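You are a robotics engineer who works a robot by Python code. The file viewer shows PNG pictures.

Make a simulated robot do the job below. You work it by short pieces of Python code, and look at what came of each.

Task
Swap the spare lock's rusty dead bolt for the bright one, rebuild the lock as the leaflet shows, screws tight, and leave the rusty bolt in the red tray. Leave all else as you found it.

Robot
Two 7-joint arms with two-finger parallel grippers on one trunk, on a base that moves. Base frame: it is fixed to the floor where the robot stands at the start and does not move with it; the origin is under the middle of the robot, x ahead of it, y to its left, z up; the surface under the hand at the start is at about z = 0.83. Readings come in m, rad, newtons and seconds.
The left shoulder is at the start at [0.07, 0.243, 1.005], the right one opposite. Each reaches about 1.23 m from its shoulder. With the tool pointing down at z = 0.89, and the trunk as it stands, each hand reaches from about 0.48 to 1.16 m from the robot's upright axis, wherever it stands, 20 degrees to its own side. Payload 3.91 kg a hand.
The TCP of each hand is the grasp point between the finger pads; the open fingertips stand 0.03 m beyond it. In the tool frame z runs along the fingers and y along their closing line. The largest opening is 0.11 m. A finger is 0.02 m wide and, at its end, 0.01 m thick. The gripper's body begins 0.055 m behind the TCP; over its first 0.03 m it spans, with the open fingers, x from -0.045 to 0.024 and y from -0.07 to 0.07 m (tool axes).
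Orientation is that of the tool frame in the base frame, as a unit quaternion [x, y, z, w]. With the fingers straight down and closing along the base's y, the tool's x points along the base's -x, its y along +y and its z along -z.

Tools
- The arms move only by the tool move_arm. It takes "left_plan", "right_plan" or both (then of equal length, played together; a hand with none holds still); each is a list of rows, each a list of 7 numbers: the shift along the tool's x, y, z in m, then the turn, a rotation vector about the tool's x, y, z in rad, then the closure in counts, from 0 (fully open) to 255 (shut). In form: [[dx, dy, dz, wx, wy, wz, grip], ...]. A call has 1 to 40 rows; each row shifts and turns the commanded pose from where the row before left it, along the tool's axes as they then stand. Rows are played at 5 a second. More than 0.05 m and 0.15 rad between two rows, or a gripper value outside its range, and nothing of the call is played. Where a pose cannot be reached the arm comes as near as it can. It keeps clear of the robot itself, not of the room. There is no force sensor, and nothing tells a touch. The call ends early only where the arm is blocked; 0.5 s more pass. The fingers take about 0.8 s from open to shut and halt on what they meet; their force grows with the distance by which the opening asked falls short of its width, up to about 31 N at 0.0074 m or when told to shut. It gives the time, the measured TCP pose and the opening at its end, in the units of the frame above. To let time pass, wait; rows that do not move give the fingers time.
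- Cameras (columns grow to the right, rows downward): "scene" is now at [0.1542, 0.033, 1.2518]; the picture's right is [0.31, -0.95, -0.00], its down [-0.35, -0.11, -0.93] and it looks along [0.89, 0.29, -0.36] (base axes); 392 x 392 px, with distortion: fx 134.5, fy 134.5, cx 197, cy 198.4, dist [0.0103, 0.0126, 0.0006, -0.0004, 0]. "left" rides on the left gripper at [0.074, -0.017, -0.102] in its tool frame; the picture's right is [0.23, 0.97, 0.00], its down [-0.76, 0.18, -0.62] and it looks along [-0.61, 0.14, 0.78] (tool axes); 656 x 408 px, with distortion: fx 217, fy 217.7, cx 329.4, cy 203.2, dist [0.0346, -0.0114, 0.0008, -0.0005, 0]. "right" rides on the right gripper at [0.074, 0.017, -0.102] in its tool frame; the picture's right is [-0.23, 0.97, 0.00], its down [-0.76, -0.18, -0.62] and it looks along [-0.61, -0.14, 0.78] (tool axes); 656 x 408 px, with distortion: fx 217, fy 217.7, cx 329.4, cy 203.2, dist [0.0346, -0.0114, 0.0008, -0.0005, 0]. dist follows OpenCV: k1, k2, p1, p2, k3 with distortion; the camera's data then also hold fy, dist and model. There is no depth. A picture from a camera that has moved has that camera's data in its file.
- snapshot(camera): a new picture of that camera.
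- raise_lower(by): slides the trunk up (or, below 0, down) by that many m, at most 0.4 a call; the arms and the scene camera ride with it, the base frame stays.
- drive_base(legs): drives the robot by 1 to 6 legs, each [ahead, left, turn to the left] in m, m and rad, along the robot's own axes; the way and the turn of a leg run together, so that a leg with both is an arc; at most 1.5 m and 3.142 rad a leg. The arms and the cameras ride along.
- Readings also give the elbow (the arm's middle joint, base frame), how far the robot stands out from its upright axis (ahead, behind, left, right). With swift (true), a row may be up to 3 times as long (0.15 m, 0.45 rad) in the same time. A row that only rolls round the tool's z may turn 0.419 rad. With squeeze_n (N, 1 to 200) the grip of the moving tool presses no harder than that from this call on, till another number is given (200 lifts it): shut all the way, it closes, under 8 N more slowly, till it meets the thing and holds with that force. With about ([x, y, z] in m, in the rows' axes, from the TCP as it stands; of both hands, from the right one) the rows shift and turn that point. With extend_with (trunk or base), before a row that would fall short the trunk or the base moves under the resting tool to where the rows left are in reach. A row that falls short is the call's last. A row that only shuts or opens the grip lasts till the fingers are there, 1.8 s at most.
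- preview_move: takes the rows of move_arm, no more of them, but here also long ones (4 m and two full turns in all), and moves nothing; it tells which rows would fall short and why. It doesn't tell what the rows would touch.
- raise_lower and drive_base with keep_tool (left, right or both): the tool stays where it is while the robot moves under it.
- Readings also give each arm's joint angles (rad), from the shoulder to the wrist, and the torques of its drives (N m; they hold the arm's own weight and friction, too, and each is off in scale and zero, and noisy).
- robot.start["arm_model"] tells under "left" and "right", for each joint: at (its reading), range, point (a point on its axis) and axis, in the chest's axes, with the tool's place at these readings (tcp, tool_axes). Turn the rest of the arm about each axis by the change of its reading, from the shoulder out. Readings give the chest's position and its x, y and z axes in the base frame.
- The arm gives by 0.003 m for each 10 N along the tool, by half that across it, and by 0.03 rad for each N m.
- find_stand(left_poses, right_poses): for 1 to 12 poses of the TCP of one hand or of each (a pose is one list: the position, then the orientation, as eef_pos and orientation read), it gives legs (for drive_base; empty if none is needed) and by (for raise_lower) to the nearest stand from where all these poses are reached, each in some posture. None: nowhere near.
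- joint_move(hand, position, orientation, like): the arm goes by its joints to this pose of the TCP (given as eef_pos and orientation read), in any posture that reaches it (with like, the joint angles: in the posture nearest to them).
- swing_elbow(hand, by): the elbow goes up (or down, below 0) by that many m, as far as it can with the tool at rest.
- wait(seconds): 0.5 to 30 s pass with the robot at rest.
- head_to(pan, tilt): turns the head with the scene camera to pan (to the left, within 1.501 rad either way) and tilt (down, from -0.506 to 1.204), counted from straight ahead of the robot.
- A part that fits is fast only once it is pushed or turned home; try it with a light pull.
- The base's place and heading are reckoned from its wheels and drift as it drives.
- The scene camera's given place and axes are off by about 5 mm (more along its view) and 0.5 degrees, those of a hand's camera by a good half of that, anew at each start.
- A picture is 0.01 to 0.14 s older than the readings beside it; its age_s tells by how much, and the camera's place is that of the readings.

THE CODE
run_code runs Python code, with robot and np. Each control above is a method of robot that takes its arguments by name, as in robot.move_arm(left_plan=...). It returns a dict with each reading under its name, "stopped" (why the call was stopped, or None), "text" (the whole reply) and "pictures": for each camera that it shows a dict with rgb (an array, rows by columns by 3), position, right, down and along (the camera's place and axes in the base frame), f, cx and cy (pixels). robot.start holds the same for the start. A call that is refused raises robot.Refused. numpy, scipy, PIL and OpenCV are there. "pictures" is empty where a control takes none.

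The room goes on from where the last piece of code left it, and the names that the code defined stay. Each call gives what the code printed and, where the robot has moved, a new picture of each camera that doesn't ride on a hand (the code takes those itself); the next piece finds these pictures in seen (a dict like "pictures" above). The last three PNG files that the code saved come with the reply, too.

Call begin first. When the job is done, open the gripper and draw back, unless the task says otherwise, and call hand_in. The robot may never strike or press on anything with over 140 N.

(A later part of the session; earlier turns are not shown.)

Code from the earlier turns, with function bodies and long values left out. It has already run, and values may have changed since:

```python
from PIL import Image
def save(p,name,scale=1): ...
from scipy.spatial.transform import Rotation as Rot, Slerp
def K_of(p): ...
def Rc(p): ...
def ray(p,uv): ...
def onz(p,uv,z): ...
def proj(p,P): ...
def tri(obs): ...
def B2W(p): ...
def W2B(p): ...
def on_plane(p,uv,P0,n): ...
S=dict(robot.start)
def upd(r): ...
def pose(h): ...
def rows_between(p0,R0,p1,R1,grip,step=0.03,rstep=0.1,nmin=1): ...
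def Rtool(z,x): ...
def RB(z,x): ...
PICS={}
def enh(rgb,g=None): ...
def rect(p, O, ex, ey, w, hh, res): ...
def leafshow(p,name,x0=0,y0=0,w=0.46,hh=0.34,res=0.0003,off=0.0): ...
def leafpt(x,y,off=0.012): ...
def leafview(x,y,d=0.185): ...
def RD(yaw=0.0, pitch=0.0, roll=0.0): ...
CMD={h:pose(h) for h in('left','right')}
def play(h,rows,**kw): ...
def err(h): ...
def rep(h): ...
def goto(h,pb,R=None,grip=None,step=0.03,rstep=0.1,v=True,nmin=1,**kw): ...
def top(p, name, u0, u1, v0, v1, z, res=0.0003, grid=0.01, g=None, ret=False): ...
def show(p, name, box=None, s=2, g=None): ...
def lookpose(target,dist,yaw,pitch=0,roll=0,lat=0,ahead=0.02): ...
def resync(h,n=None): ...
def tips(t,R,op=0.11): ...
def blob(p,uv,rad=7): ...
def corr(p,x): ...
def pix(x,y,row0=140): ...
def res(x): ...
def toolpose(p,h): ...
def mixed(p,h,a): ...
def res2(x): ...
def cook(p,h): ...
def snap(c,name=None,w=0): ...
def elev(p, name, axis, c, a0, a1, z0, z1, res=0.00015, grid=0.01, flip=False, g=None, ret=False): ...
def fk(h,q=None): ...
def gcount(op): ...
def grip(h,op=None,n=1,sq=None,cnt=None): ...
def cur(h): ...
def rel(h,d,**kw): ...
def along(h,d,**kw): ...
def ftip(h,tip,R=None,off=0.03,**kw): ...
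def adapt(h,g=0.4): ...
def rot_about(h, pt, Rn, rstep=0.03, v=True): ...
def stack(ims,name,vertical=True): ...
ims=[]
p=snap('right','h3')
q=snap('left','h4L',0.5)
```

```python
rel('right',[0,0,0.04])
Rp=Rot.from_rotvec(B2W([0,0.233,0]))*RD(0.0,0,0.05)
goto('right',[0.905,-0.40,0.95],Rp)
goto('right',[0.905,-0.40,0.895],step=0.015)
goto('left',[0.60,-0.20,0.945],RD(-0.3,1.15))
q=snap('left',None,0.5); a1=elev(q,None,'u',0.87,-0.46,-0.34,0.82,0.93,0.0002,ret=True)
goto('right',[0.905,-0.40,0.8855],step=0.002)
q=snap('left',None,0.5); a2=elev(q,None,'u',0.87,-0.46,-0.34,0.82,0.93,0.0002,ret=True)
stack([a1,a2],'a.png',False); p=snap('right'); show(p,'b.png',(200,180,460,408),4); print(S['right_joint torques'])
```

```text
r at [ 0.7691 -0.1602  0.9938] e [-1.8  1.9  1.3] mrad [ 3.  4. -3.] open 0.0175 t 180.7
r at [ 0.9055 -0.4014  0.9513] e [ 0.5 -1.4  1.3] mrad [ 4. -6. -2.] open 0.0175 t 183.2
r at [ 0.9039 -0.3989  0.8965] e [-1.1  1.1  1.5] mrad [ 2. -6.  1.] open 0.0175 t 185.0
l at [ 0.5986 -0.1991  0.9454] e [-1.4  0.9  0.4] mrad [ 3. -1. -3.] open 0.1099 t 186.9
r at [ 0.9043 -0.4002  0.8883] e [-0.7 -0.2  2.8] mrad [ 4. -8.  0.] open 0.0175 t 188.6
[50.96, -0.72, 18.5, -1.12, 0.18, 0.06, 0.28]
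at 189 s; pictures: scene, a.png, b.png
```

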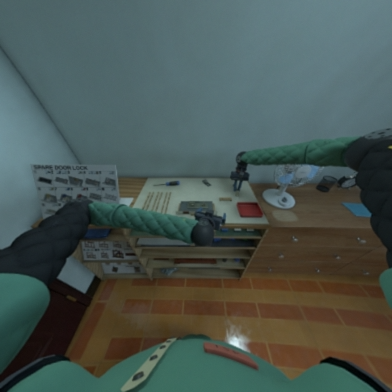

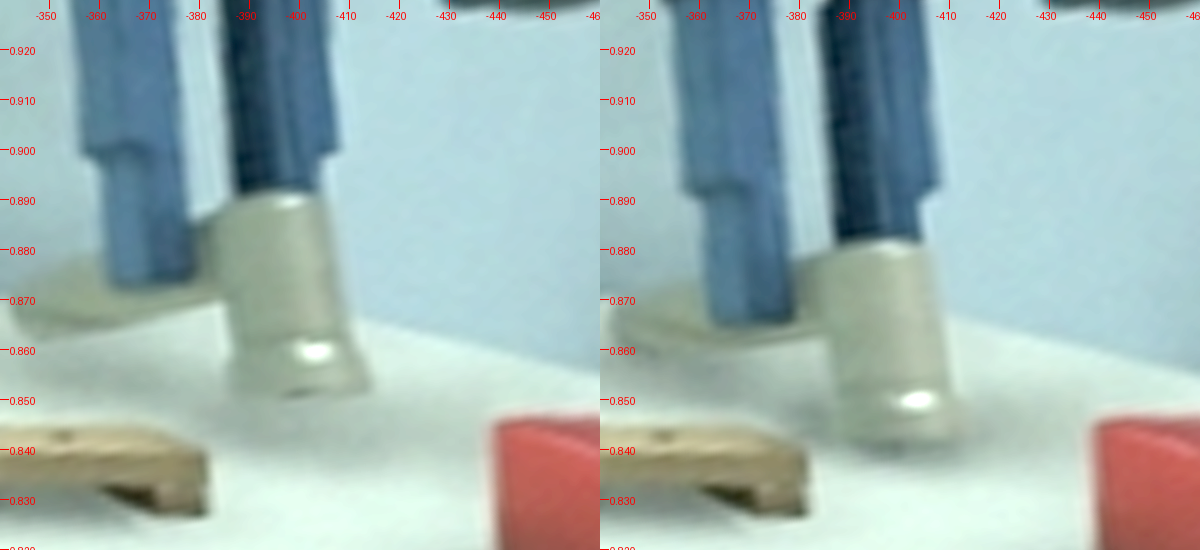

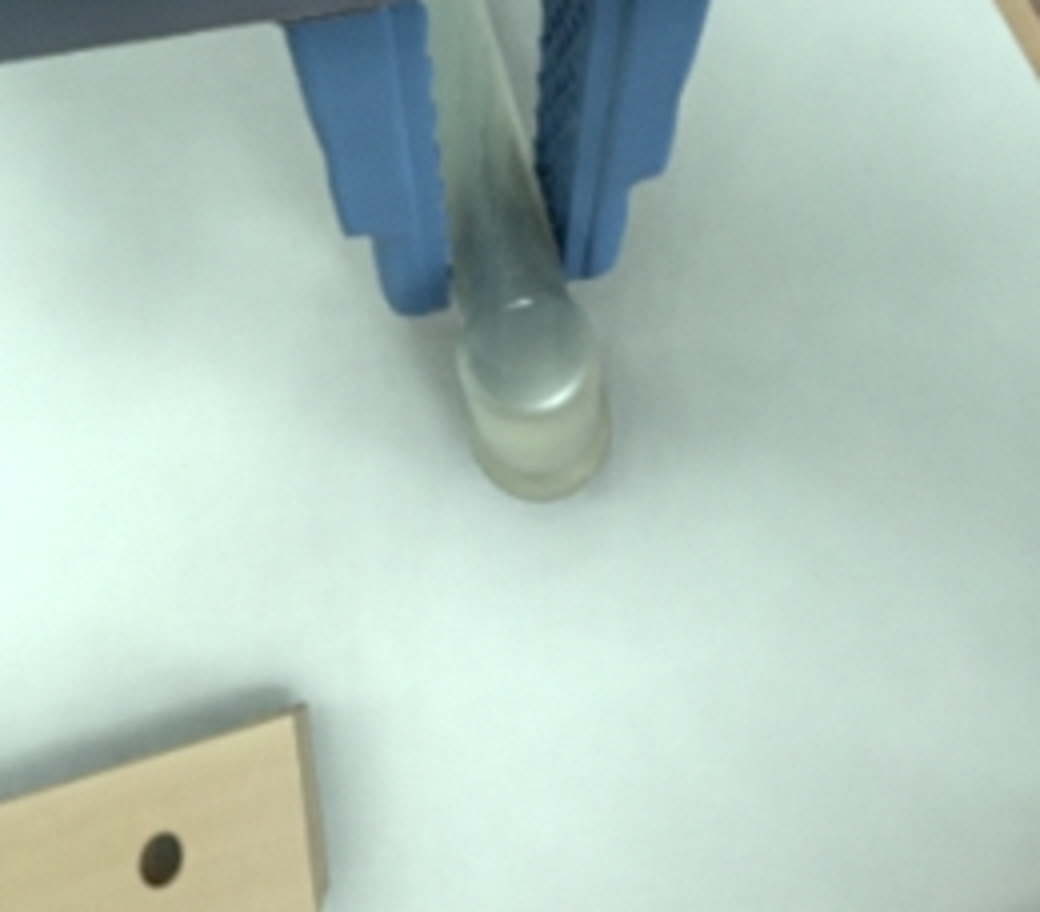

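```python
rel('right',[0,0,-0.001])
grip('right',0.024)
q=snap('left',None,1.0); a1=elev(q,None,'u',0.87,-0.46,-0.34,0.82,0.93,0.0002,ret=True)
p=snap('right'); show(p,'b.png',(200,180,460,408),4)
a1.save('a.png')
```

```text
r at [ 0.9043 -0.4001  0.8882] e [-0.7 -0.1  3.7] mrad [ 1. -8. -1.] open 0.0175 t 189.4
r at [ 0.905  -0.3987  0.8862] e [0.  1.3 1.7] mrad [1. 1. 1.] open 0.0246 t 190.2
at 191 s; pictures: scene, b.png, a.png
```

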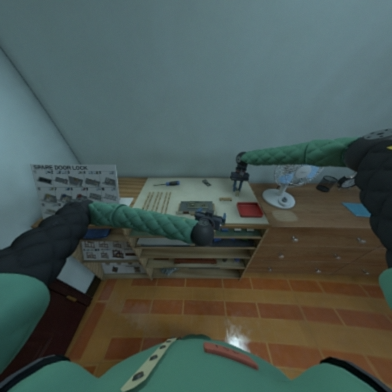

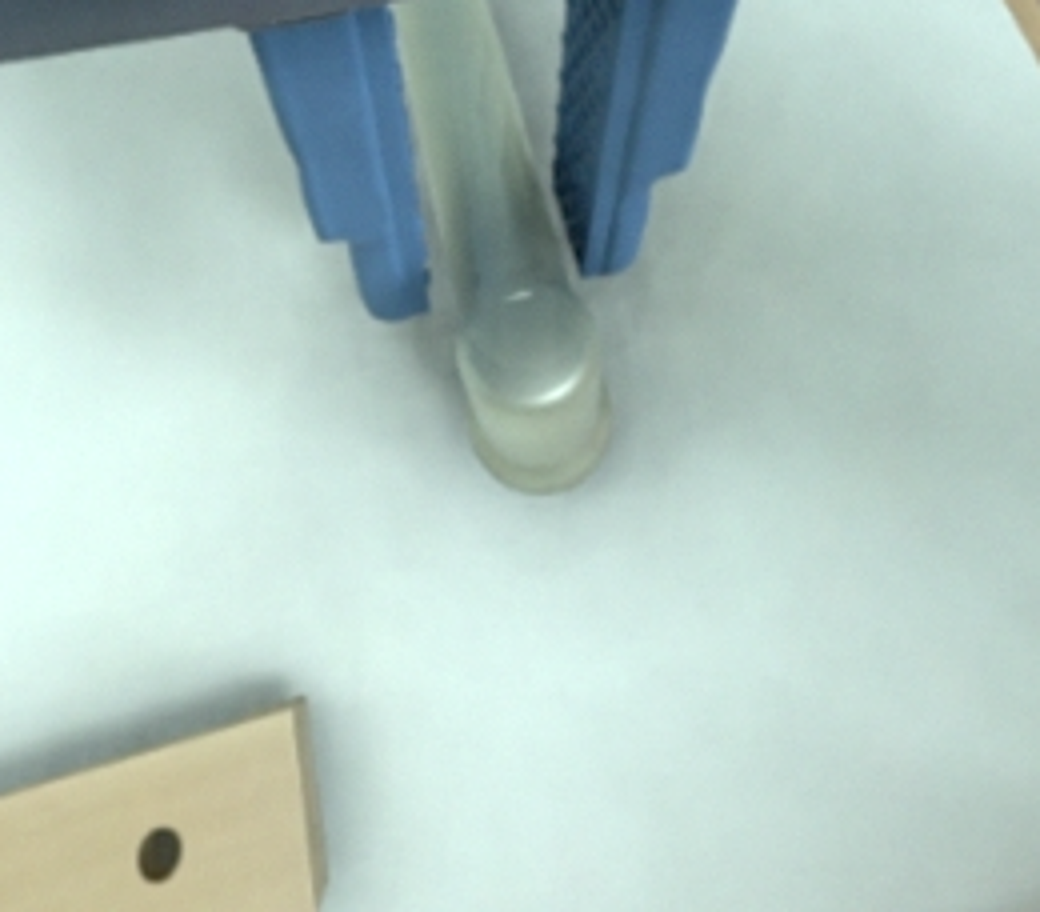

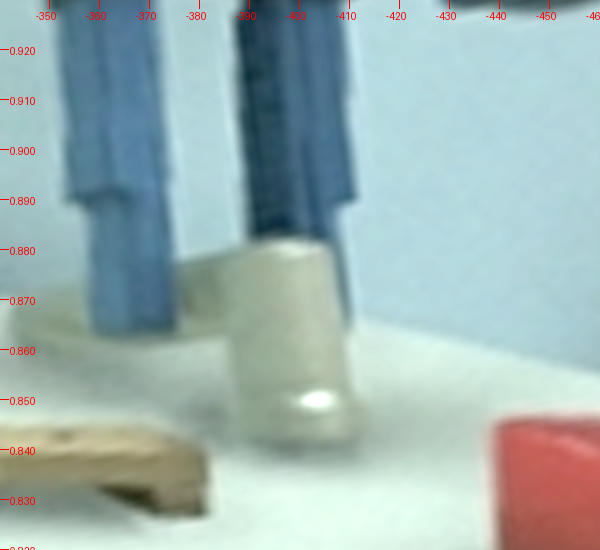

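```python
HANDLE_REST=(cur('right'),CMD['right'][1])
grip('right',0.045)
along('right',-0.09,step=0.015)
snap('right','handle_rest',0.5)
goto('left',[0.60,-0.10,0.945],RD(0,1.15))
R90=RD(0.01+np.pi/2)
goto('right',[0.78,-0.20,1.0],R90,grip=gcount(0.035)); adapt('right')
ftip('right',[0.745,-0.096,0.91],R90)
p=snap('right','k0',0.5); top(p,'a.png',0.69,0.80,-0.19,-0.05,0.897,0.00015)
q=snap('left'); elev(q,'b.png','u',0.745,-0.2,-0.05,0.85,0.95,0.00015)
```

```text
r at [ 0.9053 -0.3986  0.8863] e [0.3 1.4 1.8] mrad [ 4. -6. -2.] open 0.0443 t 192.1
r at [ 0.9264 -0.4021  0.9754] e [0.6 2.4 3.4] mrad [ 4. -6. -2.] open 0.0443 t 193.7
l at [ 0.5987 -0.0989  0.9483] e [-1.3  1.1  3.3] mrad [-1. -1. -6.] open 0.1099 t 195.5
r at [ 0.7789 -0.1993  1.0014] e [-1.1  0.7  1.4] mrad [ 3. -0.  1.] open 0.0352 t 199.9
r at [ 0.7432 -0.0952  0.9414] e [-1.8  0.8  1.4] mrad [-0.  0. -2.] open 0.0352 t 201.5
at 202 s; pictures: scene, a.png, b.png
```

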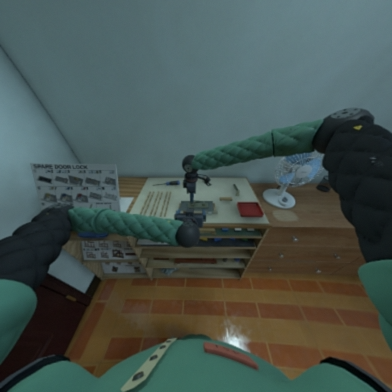

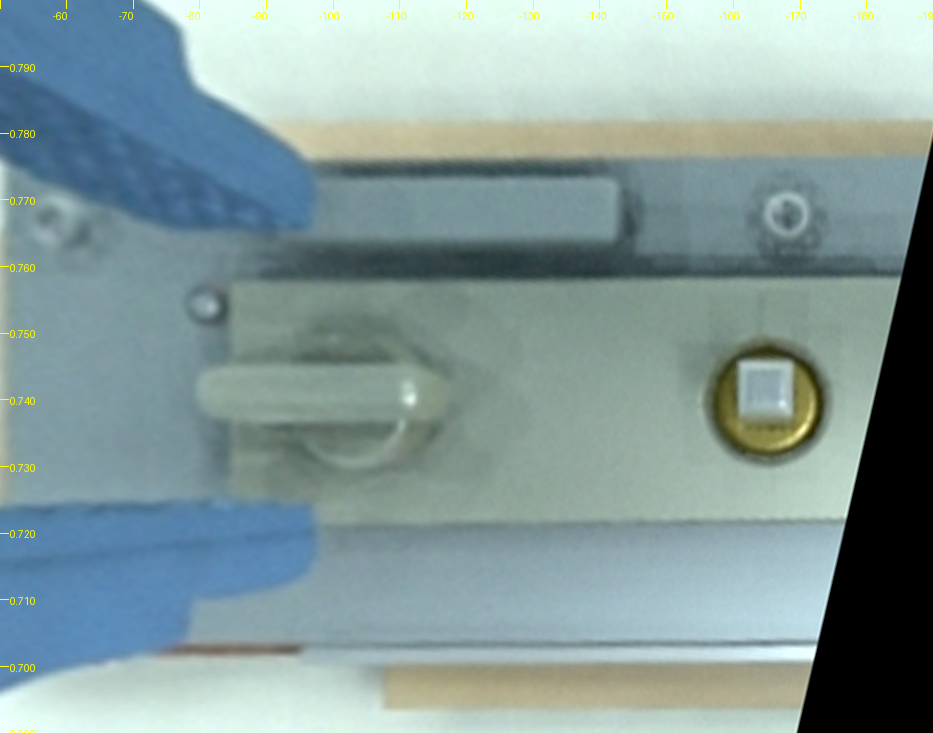

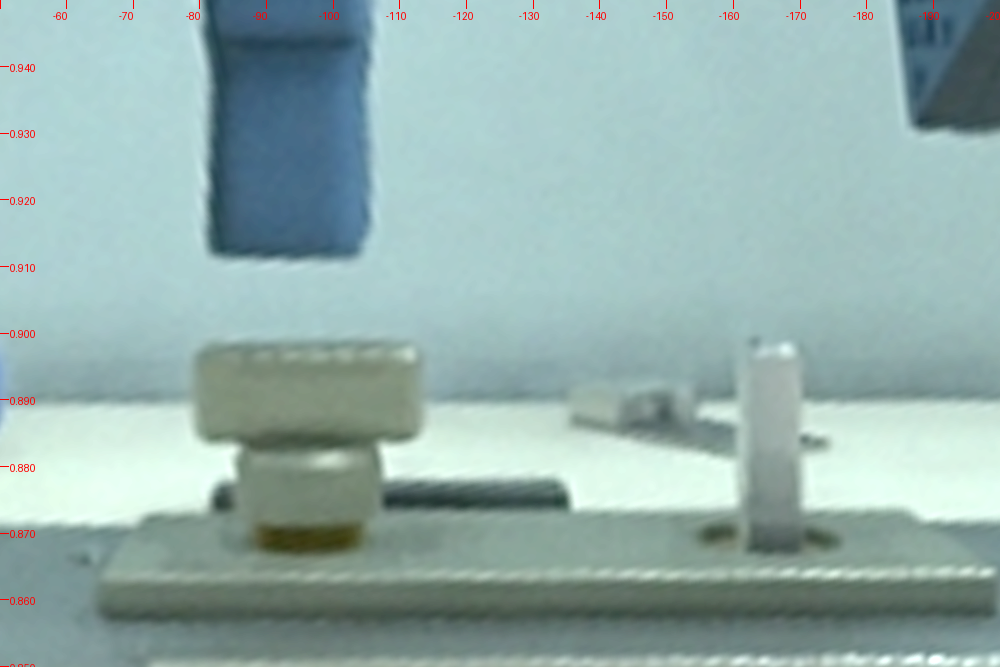

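```python
ftip('right',[0.7428,-0.0968,0.8855],R90,step=0.006)
grip('right',cnt=255)
KNOB_SEAT=(cur('right'),CMD['right'][1]); snap('right','k1',0.5)
ims=[]
q=snap('left','k1L'); ims.append(elev(q,None,'u',0.742,-0.2,-0.05,0.85,0.92,0.00015,ret=True))
for dz in(0.008,0.012):
    rel('right',[0,0,dz],step=0.002)
    q=snap('left',None,0.5); ims.append(elev(q,None,'u',0.742,-0.2,-0.05,0.85,0.92,0.00015,ret=True))
stack(ims,'a.png'); p=snap('right','k2'); top(p,'b.png',0.69,0.80,-0.19,-0.05,0.88,0.00015)
```

```text
r at [ 0.7428 -0.094   0.9172] e [0.  2.8 1.7] mrad [-0.  0.  1.] open 0.0352 t 203.5
r at [ 0.7428 -0.0942  0.9176] e [-0.   2.6  2.1] mrad [0. 3. 1.] open 0.007 t 204.2
r at [ 0.7432 -0.0966  0.9254] e [0.4 0.2 1.9] mrad [0. 3. 1.] open 0.007 t 206.0
r at [ 0.7427 -0.0961  0.9361] e [-0.1  0.7  0.6] mrad [0. 3. 1.] open 0.007 t 208.0
at 209 s; pictures: scene, a.png, b.png
```

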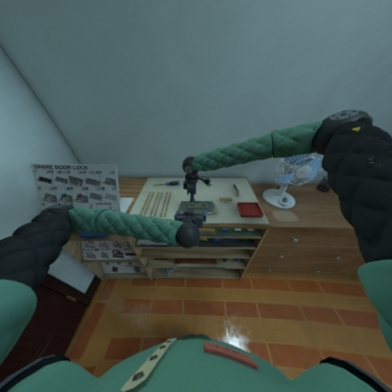

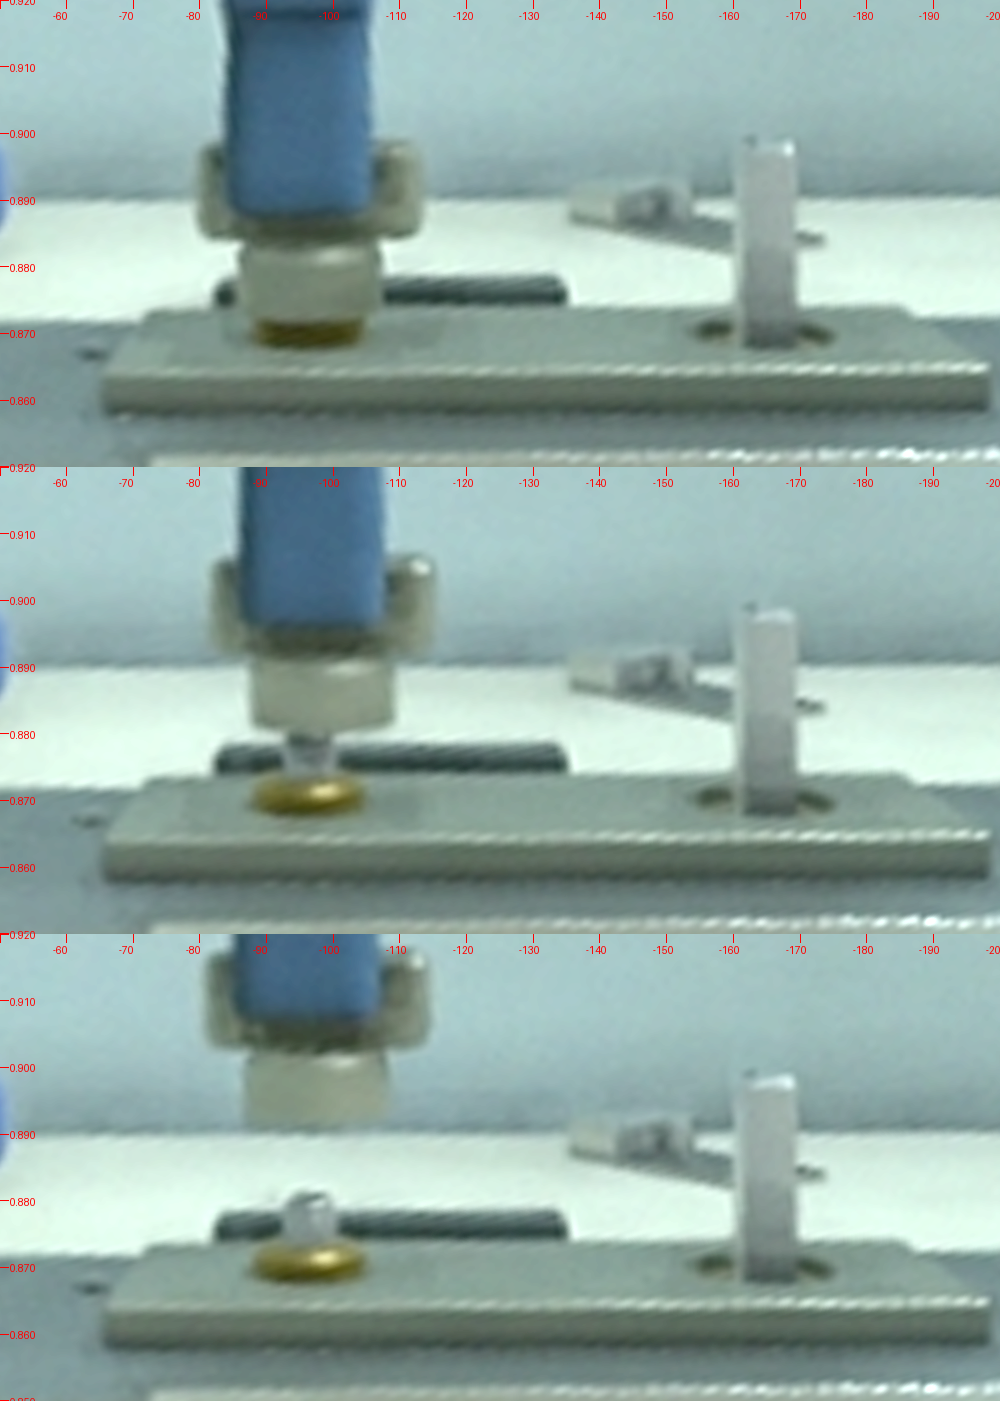

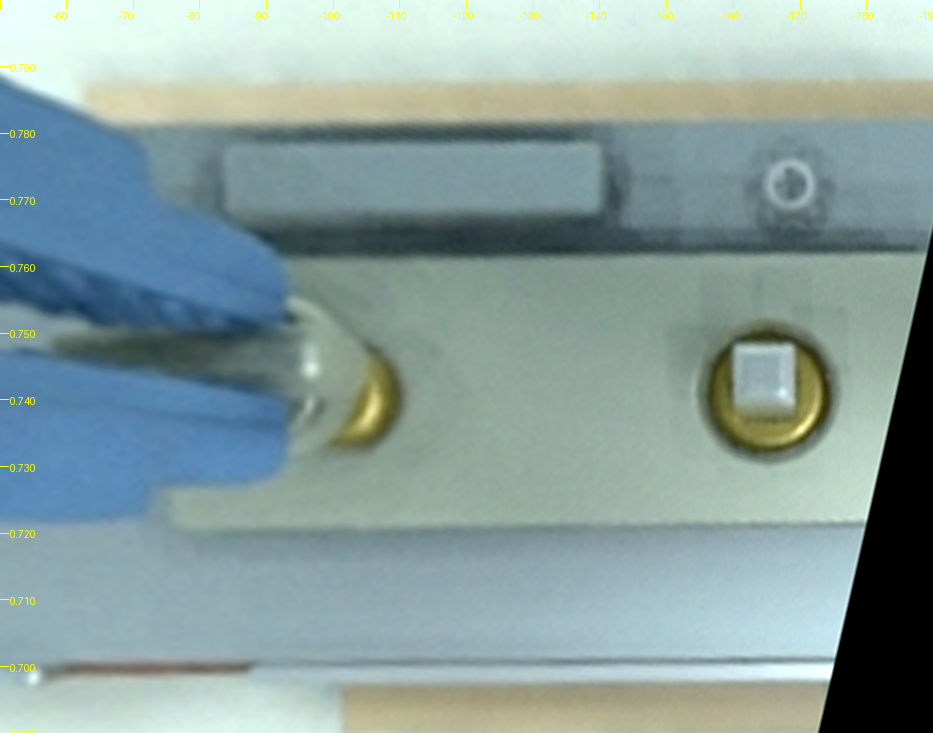

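```python
def tq(h): return np.array(S[h+'_joint torques'])
def lower(h,z,dz=0.001,lim=2.5,base=None):
    # go down in small steps until the measured height lags the command by lim mm more than in free air
    e0=err(h)[0][2] if base is None else base
    while cur(h)[2]>z+1e-5:
        rel(h,[0,0,-min(dz,cur(h)[2]-z)],v=False); e,w=err(h)
        print('  cmd %.4f meas %.4f'%(cur(h)[2],W2B(pose(h)[0])[2]),np.round(e,1),np.round(w),tq(h)[[0,2,3,5]])
        if e[2]-e0>lim: return True
    return False
rel('right',[0,0,0.04])
goto('right',[0.92,-0.30,0.96],RD(np.pi/2)); adapt('right')
goto('right',[0.92,-0.30,0.887],step=0.012)
lower('right',0.879)
```

```text
r at [ 0.7432 -0.0967  0.976 ] e [0.4 0.1 0.5] mrad [0. 3. 1.] open 0.007 t 209.5
r at [ 0.9179 -0.2995  0.9573] e [-2.1  0.5 -2.7] mrad [-8. -3.  5.] open 0.007 t 212.1
r at [ 0.9214 -0.2997  0.8878] e [1.4 0.3 0.8] mrad [-2. -2.  2.] open 0.007 t 213.6
  cmd 0.8860 meas 0.8873 [ 1.3 -0.3  1.3] [-2. -2.  2.] [55.48 21.12  2.73  0.29]
  cmd 0.8850 meas 0.8858 [1.  1.6 0.8] [-2. -2.  2.] [57.45 22.38  2.24  0.23]
  cmd 0.8840 meas 0.8858 [1.1 1.6 1.8] [-2. -2.  2.] [56.57 19.77  2.13  0.28]
  cmd 0.8830 meas 0.8844 [0.1 0.4 1.4] [-2. -2.  2.] [56.69 21.23  3.17  0.  ]
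  cmd 0.8820 meas 0.8835 [ 2.5 -0.2  1.5] [-3. -1.  2.] [55.47 18.83  1.    0.26]
  cmd 0.8810 meas 0.8835 [ 2.5 -0.2  2.5] [-3. -3.  2.] [51.7  18.18  2.35 -0.18]
  cmd 0.8800 meas 0.8834 [ 2.3 -0.3  3.4] [-2. -2.  2.] [51.74 18.98  0.62  0.61]
at 217 s; pictures: scene
```

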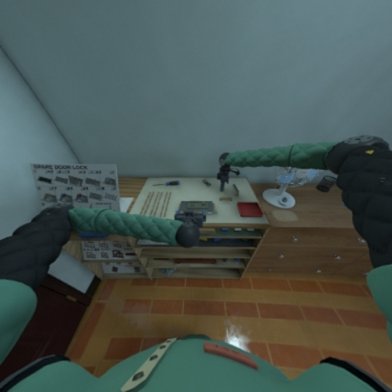

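```python
rel('right',[0,0,0.001]); KNOB_REST=(cur('right'),CMD['right'][1])
grip('right',0.035)
rel('right',[0,0,0.08],step=0.015); snap('right','knob_rest',0.5)
goto('right',[0.7425,-0.1515,0.97],R90,grip=gcount(0.054)); adapt('right')
ftip('right',[0.7425,-0.1515,0.885],R90,step=0.012)
p=snap('right','p0',0.5); top(p,'a.png',0.69,0.80,-0.23,-0.05,0.869,0.00015)
q=snap('left'); elev(q,'b.png','u',0.742,-0.22,-0.05,0.85,0.92,0.00015)
top(PICS['cL0'],'c.png',0.65,0.92,0.03,0.24,0.847,0.0003)
```

```text
r at [ 0.9224 -0.3003  0.8834] e [ 2.4 -0.3  2.4] mrad [ 1.  0. -1.] open 0.007 t 217.8
r at [ 0.9218 -0.3     0.8823] e [ 1.8 -0.   1.3] mrad [2. 6. 2.] open 0.0348 t 218.7
r at [ 0.9199 -0.2991  0.9618] e [-0.1  0.9  0.8] mrad [2. 6. 2.] open 0.0348 t 220.4
r at [ 0.7439 -0.1514  0.9747] e [1.4 0.1 4.7] mrad [ 1. -2. -2.] open 0.054 t 223.0
r at [ 0.743  -0.1513  0.9146] e [ 0.5  0.2 -0.4] mrad [ 2.  1. -2.] open 0.054 t 224.5
at 225 s; pictures: scene, a.png, b.png, c.png
```

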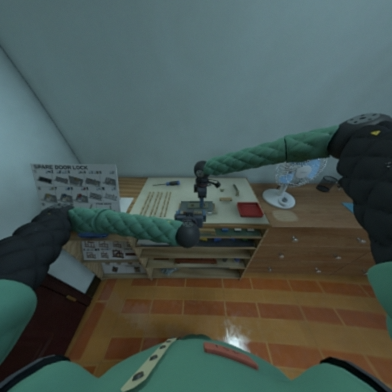

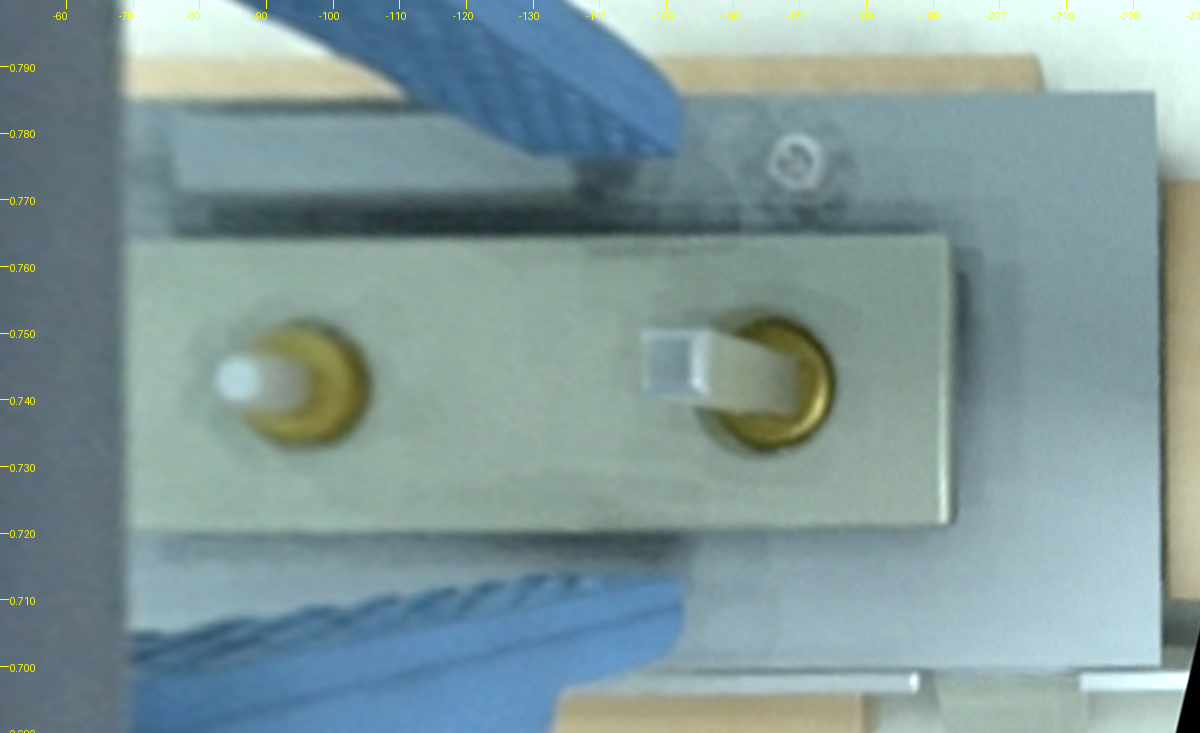

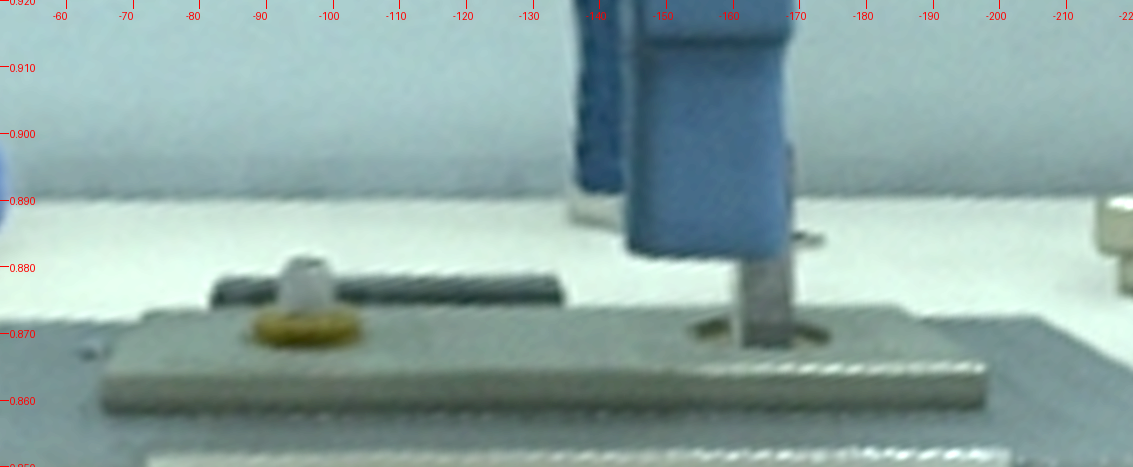

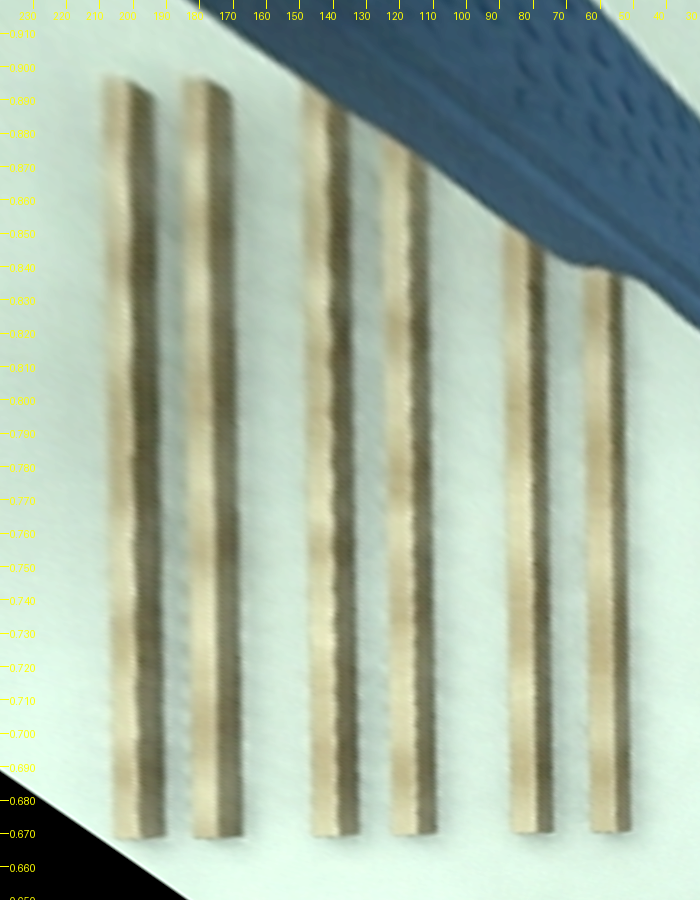

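```python
ftip('right',[0.7425,-0.1515,0.868],R90,step=0.004)
lower('right',0.889)
q=snap('left'); elev(q,'b.png','u',0.742,-0.22,-0.05,0.85,0.92,0.00015)
p=snap('right'); top(p,'a.png',0.69,0.80,-0.23,-0.05,0.866,0.00015)
```

```text
r at [ 0.7437 -0.1509  0.8979] e [ 1.2  0.6 -0.1] mrad [ 2.  1. -2.] open 0.054 t 226.4
  cmd 0.8970 meas 0.8972 [0.6 0.7 0.2] [ 2.  1. -2.] [51.57 20.34  2.15  0.07]
  cmd 0.8960 meas 0.8962 [0.8 0.2 0.2] [ 2.  1. -2.] [50.52 21.57  2.84  0.45]
  cmd 0.8950 meas 0.8958 [0.8 0.6 0.8] [ 2.  1. -2.] [49.84 21.65  3.59  0.21]
  cmd 0.8940 meas 0.8957 [0.9 0.5 1.7] [ 2.  1. -2.] [49.68 20.4   3.28  0.06]
  cmd 0.8930 meas 0.8934 [ 0.8 -0.4  0.4] [ 2.  1. -2.] [51.54 21.09  5.12  0.47]
  cmd 0.8920 meas 0.8933 [ 0.9 -0.3  1.3] [ 2.  1. -2.] [50.8  19.46  1.89  0.16]
  cmd 0.8910 meas 0.8909 [ 0.3  0.8 -0.1] [ 2.  1. -2.] [52.01 20.46  2.14 -0.09]
  cmd 0.8900 meas 0.8916 [ 0.9 -0.5  1.6] [ 2.  1. -2.] [49.58 20.73  3.64  0.37]
  cmd 0.8890 meas 0.8916 [ 0.6 -0.5  2.6] [ 2.  1. -2.] [46.32 18.45  4.38  0.05]
at 231 s; pictures: scene, b.png, a.png
```

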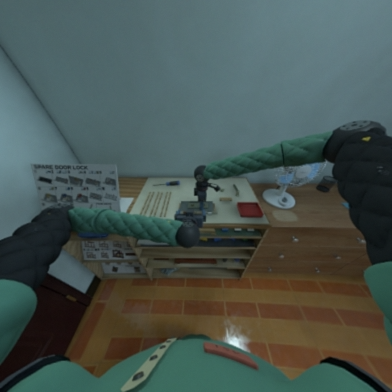

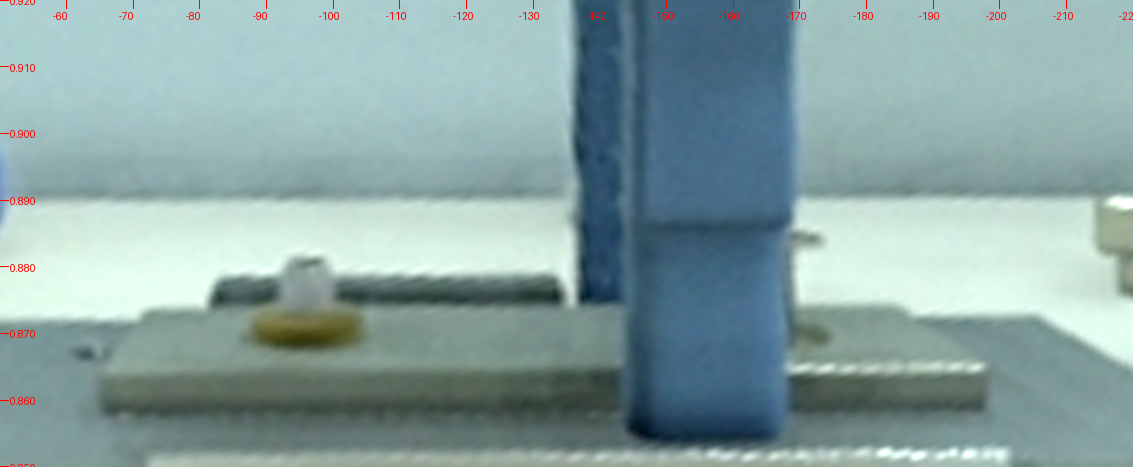

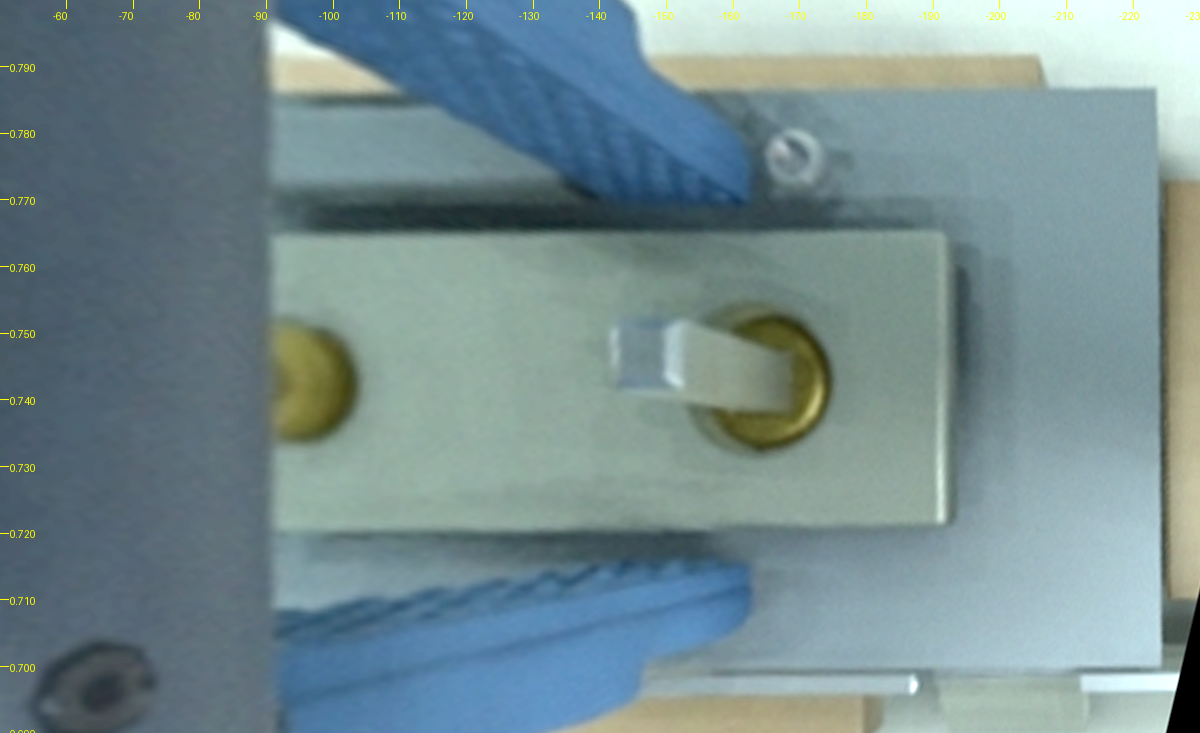

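```python
rel('right',[0,0,0.0028])
grip('right',cnt=255)
PLATE_SEAT=(cur('right'),CMD['right'][1]); snap('right','p1',0.5)
ims=[]
for dz in(0.006,0.012):
    rel('right',[0,0,dz],step=0.002)
    q=snap('left',None,0.5); ims.append(elev(q,None,'u',0.742,-0.22,-0.05,0.85,0.92,0.00015,ret=True))
stack(ims,'b.png'); p=snap('right','p2'); top(p,'a.png',0.69,0.80,-0.23,-0.05,0.886,0.00015)
```

```text
r at [ 0.7432 -0.1519  0.8916] e [ 0.7 -0.4 -0.2] mrad [ 2.  1. -2.] open 0.0541 t 231.2
r at [ 0.744  -0.1494  0.8913] e [ 1.5  2.1 -0.5] mrad [-1.  2. -2.] open 0.0437 t 232.4
r at [ 0.7425 -0.1495  0.8976] e [-0.   2.  -0.2] mrad [-0. -0. -2.] open 0.0437 t 233.9
r at [ 0.7441 -0.15    0.9093] e [ 1.6  1.5 -0.5] mrad [-0. -0. -2.] open 0.0437 t 236.1
at 237 s; pictures: scene, b.png, a.png
```

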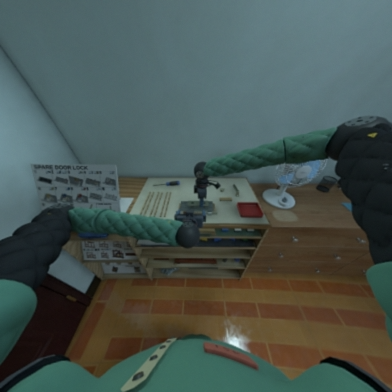

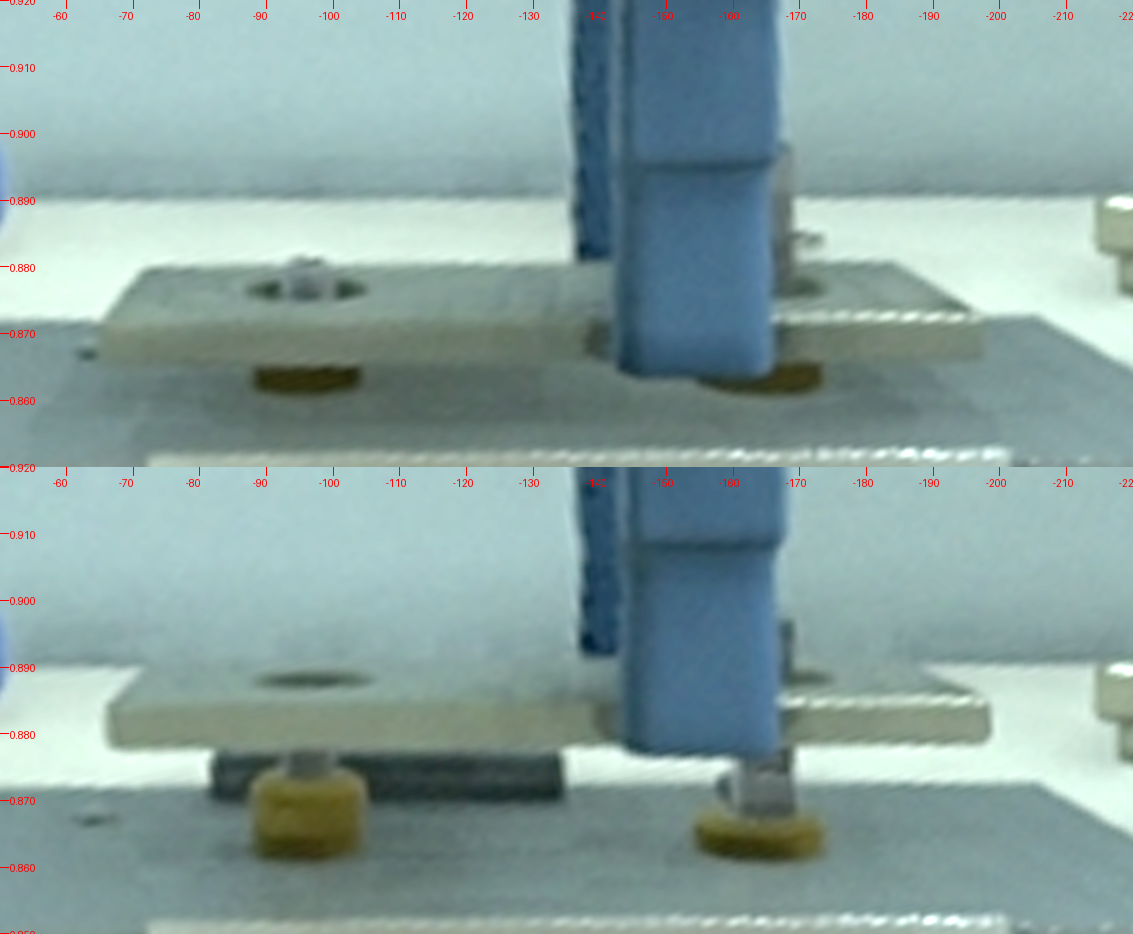

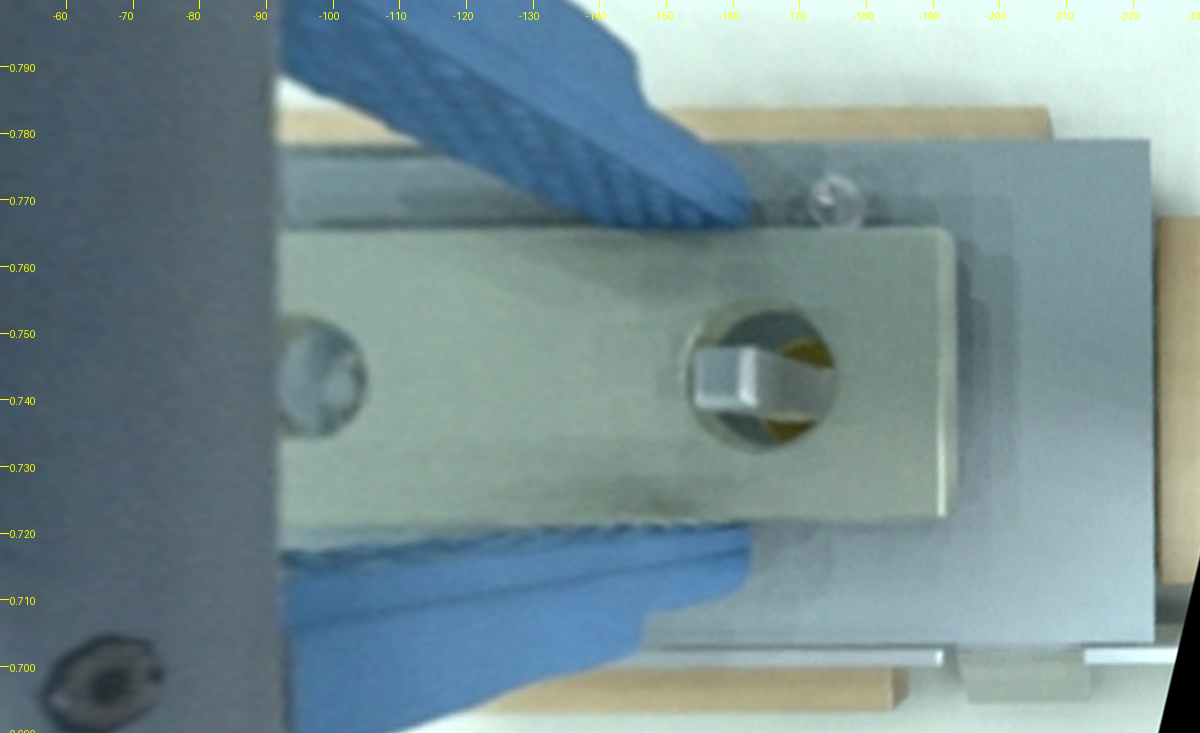

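```python
rel('right',[0,0,0.025],step=0.005)
rel('right',[0,0,0.03])
goto('right',[0.865,0.100,0.95],R90); adapt('right')
goto('right',[0.865,0.100,0.882],step=0.012)
lower('right',0.870)
p=snap('right'); show(p,'a.png',(150,140,520,408),3)
```

```text
r at [ 0.7421 -0.1516  0.9345] e [-0.4 -0.1 -0.3] mrad [-0. -0. -2.] open 0.0437 t 238.1
r at [ 0.7422 -0.1515  0.967 ] e [-0.3 -0.   2.2] mrad [-1.  2. -2.] open 0.0437 t 238.9
r at [0.8645 0.1005 0.9512] e [-0.5  0.5  1.2] mrad [-0. -0. -2.] open 0.0437 t 241.5
r at [0.8666 0.0998 0.8824] e [ 1.6 -0.2  0.4] mrad [-1.  2. -1.] open 0.0437 t 243.7
  cmd 0.8810 meas 0.8807 [ 1.6  0.3 -0.3] [-1.  2. -1.] [58.84 18.36  2.55  0.13]
  cmd 0.8800 meas 0.8806 [1.6 0.4 0.6] [-1.  2. -1.] [55.98 20.17  2.57  0.32]
  cmd 0.8790 meas 0.8787 [ 1.6 -1.3 -0.3] [-1.  2. -1.] [58.36 20.52  2.93  0.32]
  cmd 0.8780 meas 0.8780 [ 0.9 -0.5 -0. ] [-1.  2. -1.] [59.42 20.31  1.33  0.14]
  cmd 0.8770 meas 0.8772 [ 0.9 -1.2  0.2] [-1.  2. -1.] [58.72 20.07  0.58  0.22]
  cmd 0.8760 meas 0.8765 [0.8 0.1 0.5] [-0. -0. -1.] [57.79 19.21  2.86  0.46]
  cmd 0.8750 meas 0.8765 [0.8 0.1 1.5] [ 1. -2.  0.] [54.98 17.61  1.61 -0.18]
  cmd 0.8740 meas 0.8765 [ 0.9 -0.1  2.5] [ 1. -2.  0.] [53.83 18.19  1.64  0.37]
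  cmd 0.8730 meas 0.8765 [ 0.9 -0.1  3.5] [-2. -1. -1.] [51.76 17.53  1.85  0.23]
at 248 s; pictures: scene, a.png
```

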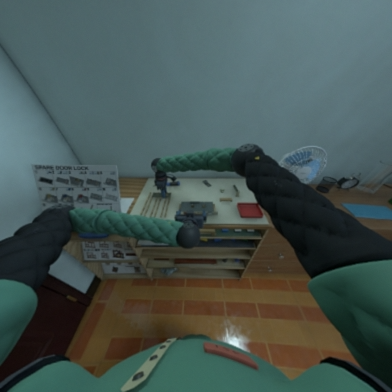

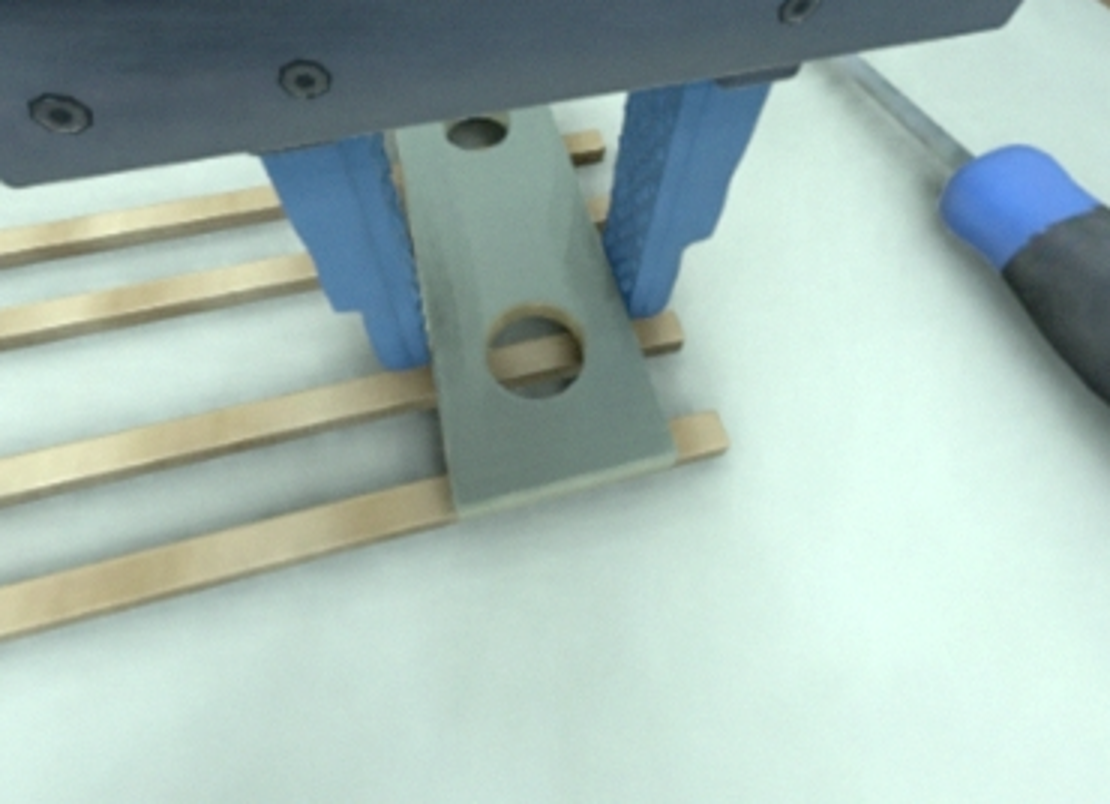

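```python
rel('right',[0,0,0.003]); PLATE_REST=(cur('right'),CMD['right'][1])
grip('right',0.06)
rel('right',[0,0,0.10],step=0.02); snap('right','plate_rest',0.5)
goto('right',[0.80,-0.38,1.08],RD(0),grip=0)
goto('left',[0.62,-0.06,1.02],RD(0,0.6))
goto('left',[0.84,-0.03,0.97],RD(0,0)); adapt('left')
goto('left',[0.845,-0.018,0.905],RD(0,0),step=0.015); p=snap('left','sc1',0.5); a1=top(p,None,0.755,0.80,-0.057,-0.012,0.866,0.00006,0.005,ret=True); top(p,'b.png',0.75,0.80,-0.2,0.0,0.866,0.00015)
goto('left',[0.845,-0.152,0.905],RD(0,0)); p=snap('left','sc2',0.5); a2=top(p,None,0.755,0.80,-0.19,-0.145,0.866,0.00006,0.005,ret=True)
stack([a1,a2],'a.png',False)
```

```text
r at [0.8659 0.1001 0.8765] e [0.9 0.1 0.5] mrad [-1.  2. -1.] open 0.0437 t 248.4
r at [0.8662 0.1    0.8766] e [1.2 0.  0.6] mrad [-4.  2. -1.] open 0.0596 t 249.0
r at [0.8659 0.1015 0.9753] e [ 0.9  1.5 -0.7] mrad [-4.  2. -1.] open 0.0596 t 250.8
r at [ 0.8    -0.3814  1.0782] e [-0.  -1.4 -1.8] mrad [ 2. -0.  1.] open 0.1094 t 255.8
l at [ 0.6185 -0.0588  1.0225] e [-1.5  1.2  2.5] mrad [-2.  0. -4.] open 0.1099 t 257.5
l at [ 0.84   -0.0287  0.9715] e [-0.   1.3  1.5] mrad [-1.  4. -5.] open 0.1099 t 259.5
l at [ 0.8456 -0.019   0.9051] e [ 0.6 -1.   0.1] mrad [-2. -2. -3.] open 0.1099 t 260.9
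l at [ 0.8435 -0.1537  0.9045] e [-1.5 -1.7 -0.5] mrad [ 2. -0. -3.] open 0.1099 t 262.8
at 263 s; pictures: scene, b.png, a.png
```

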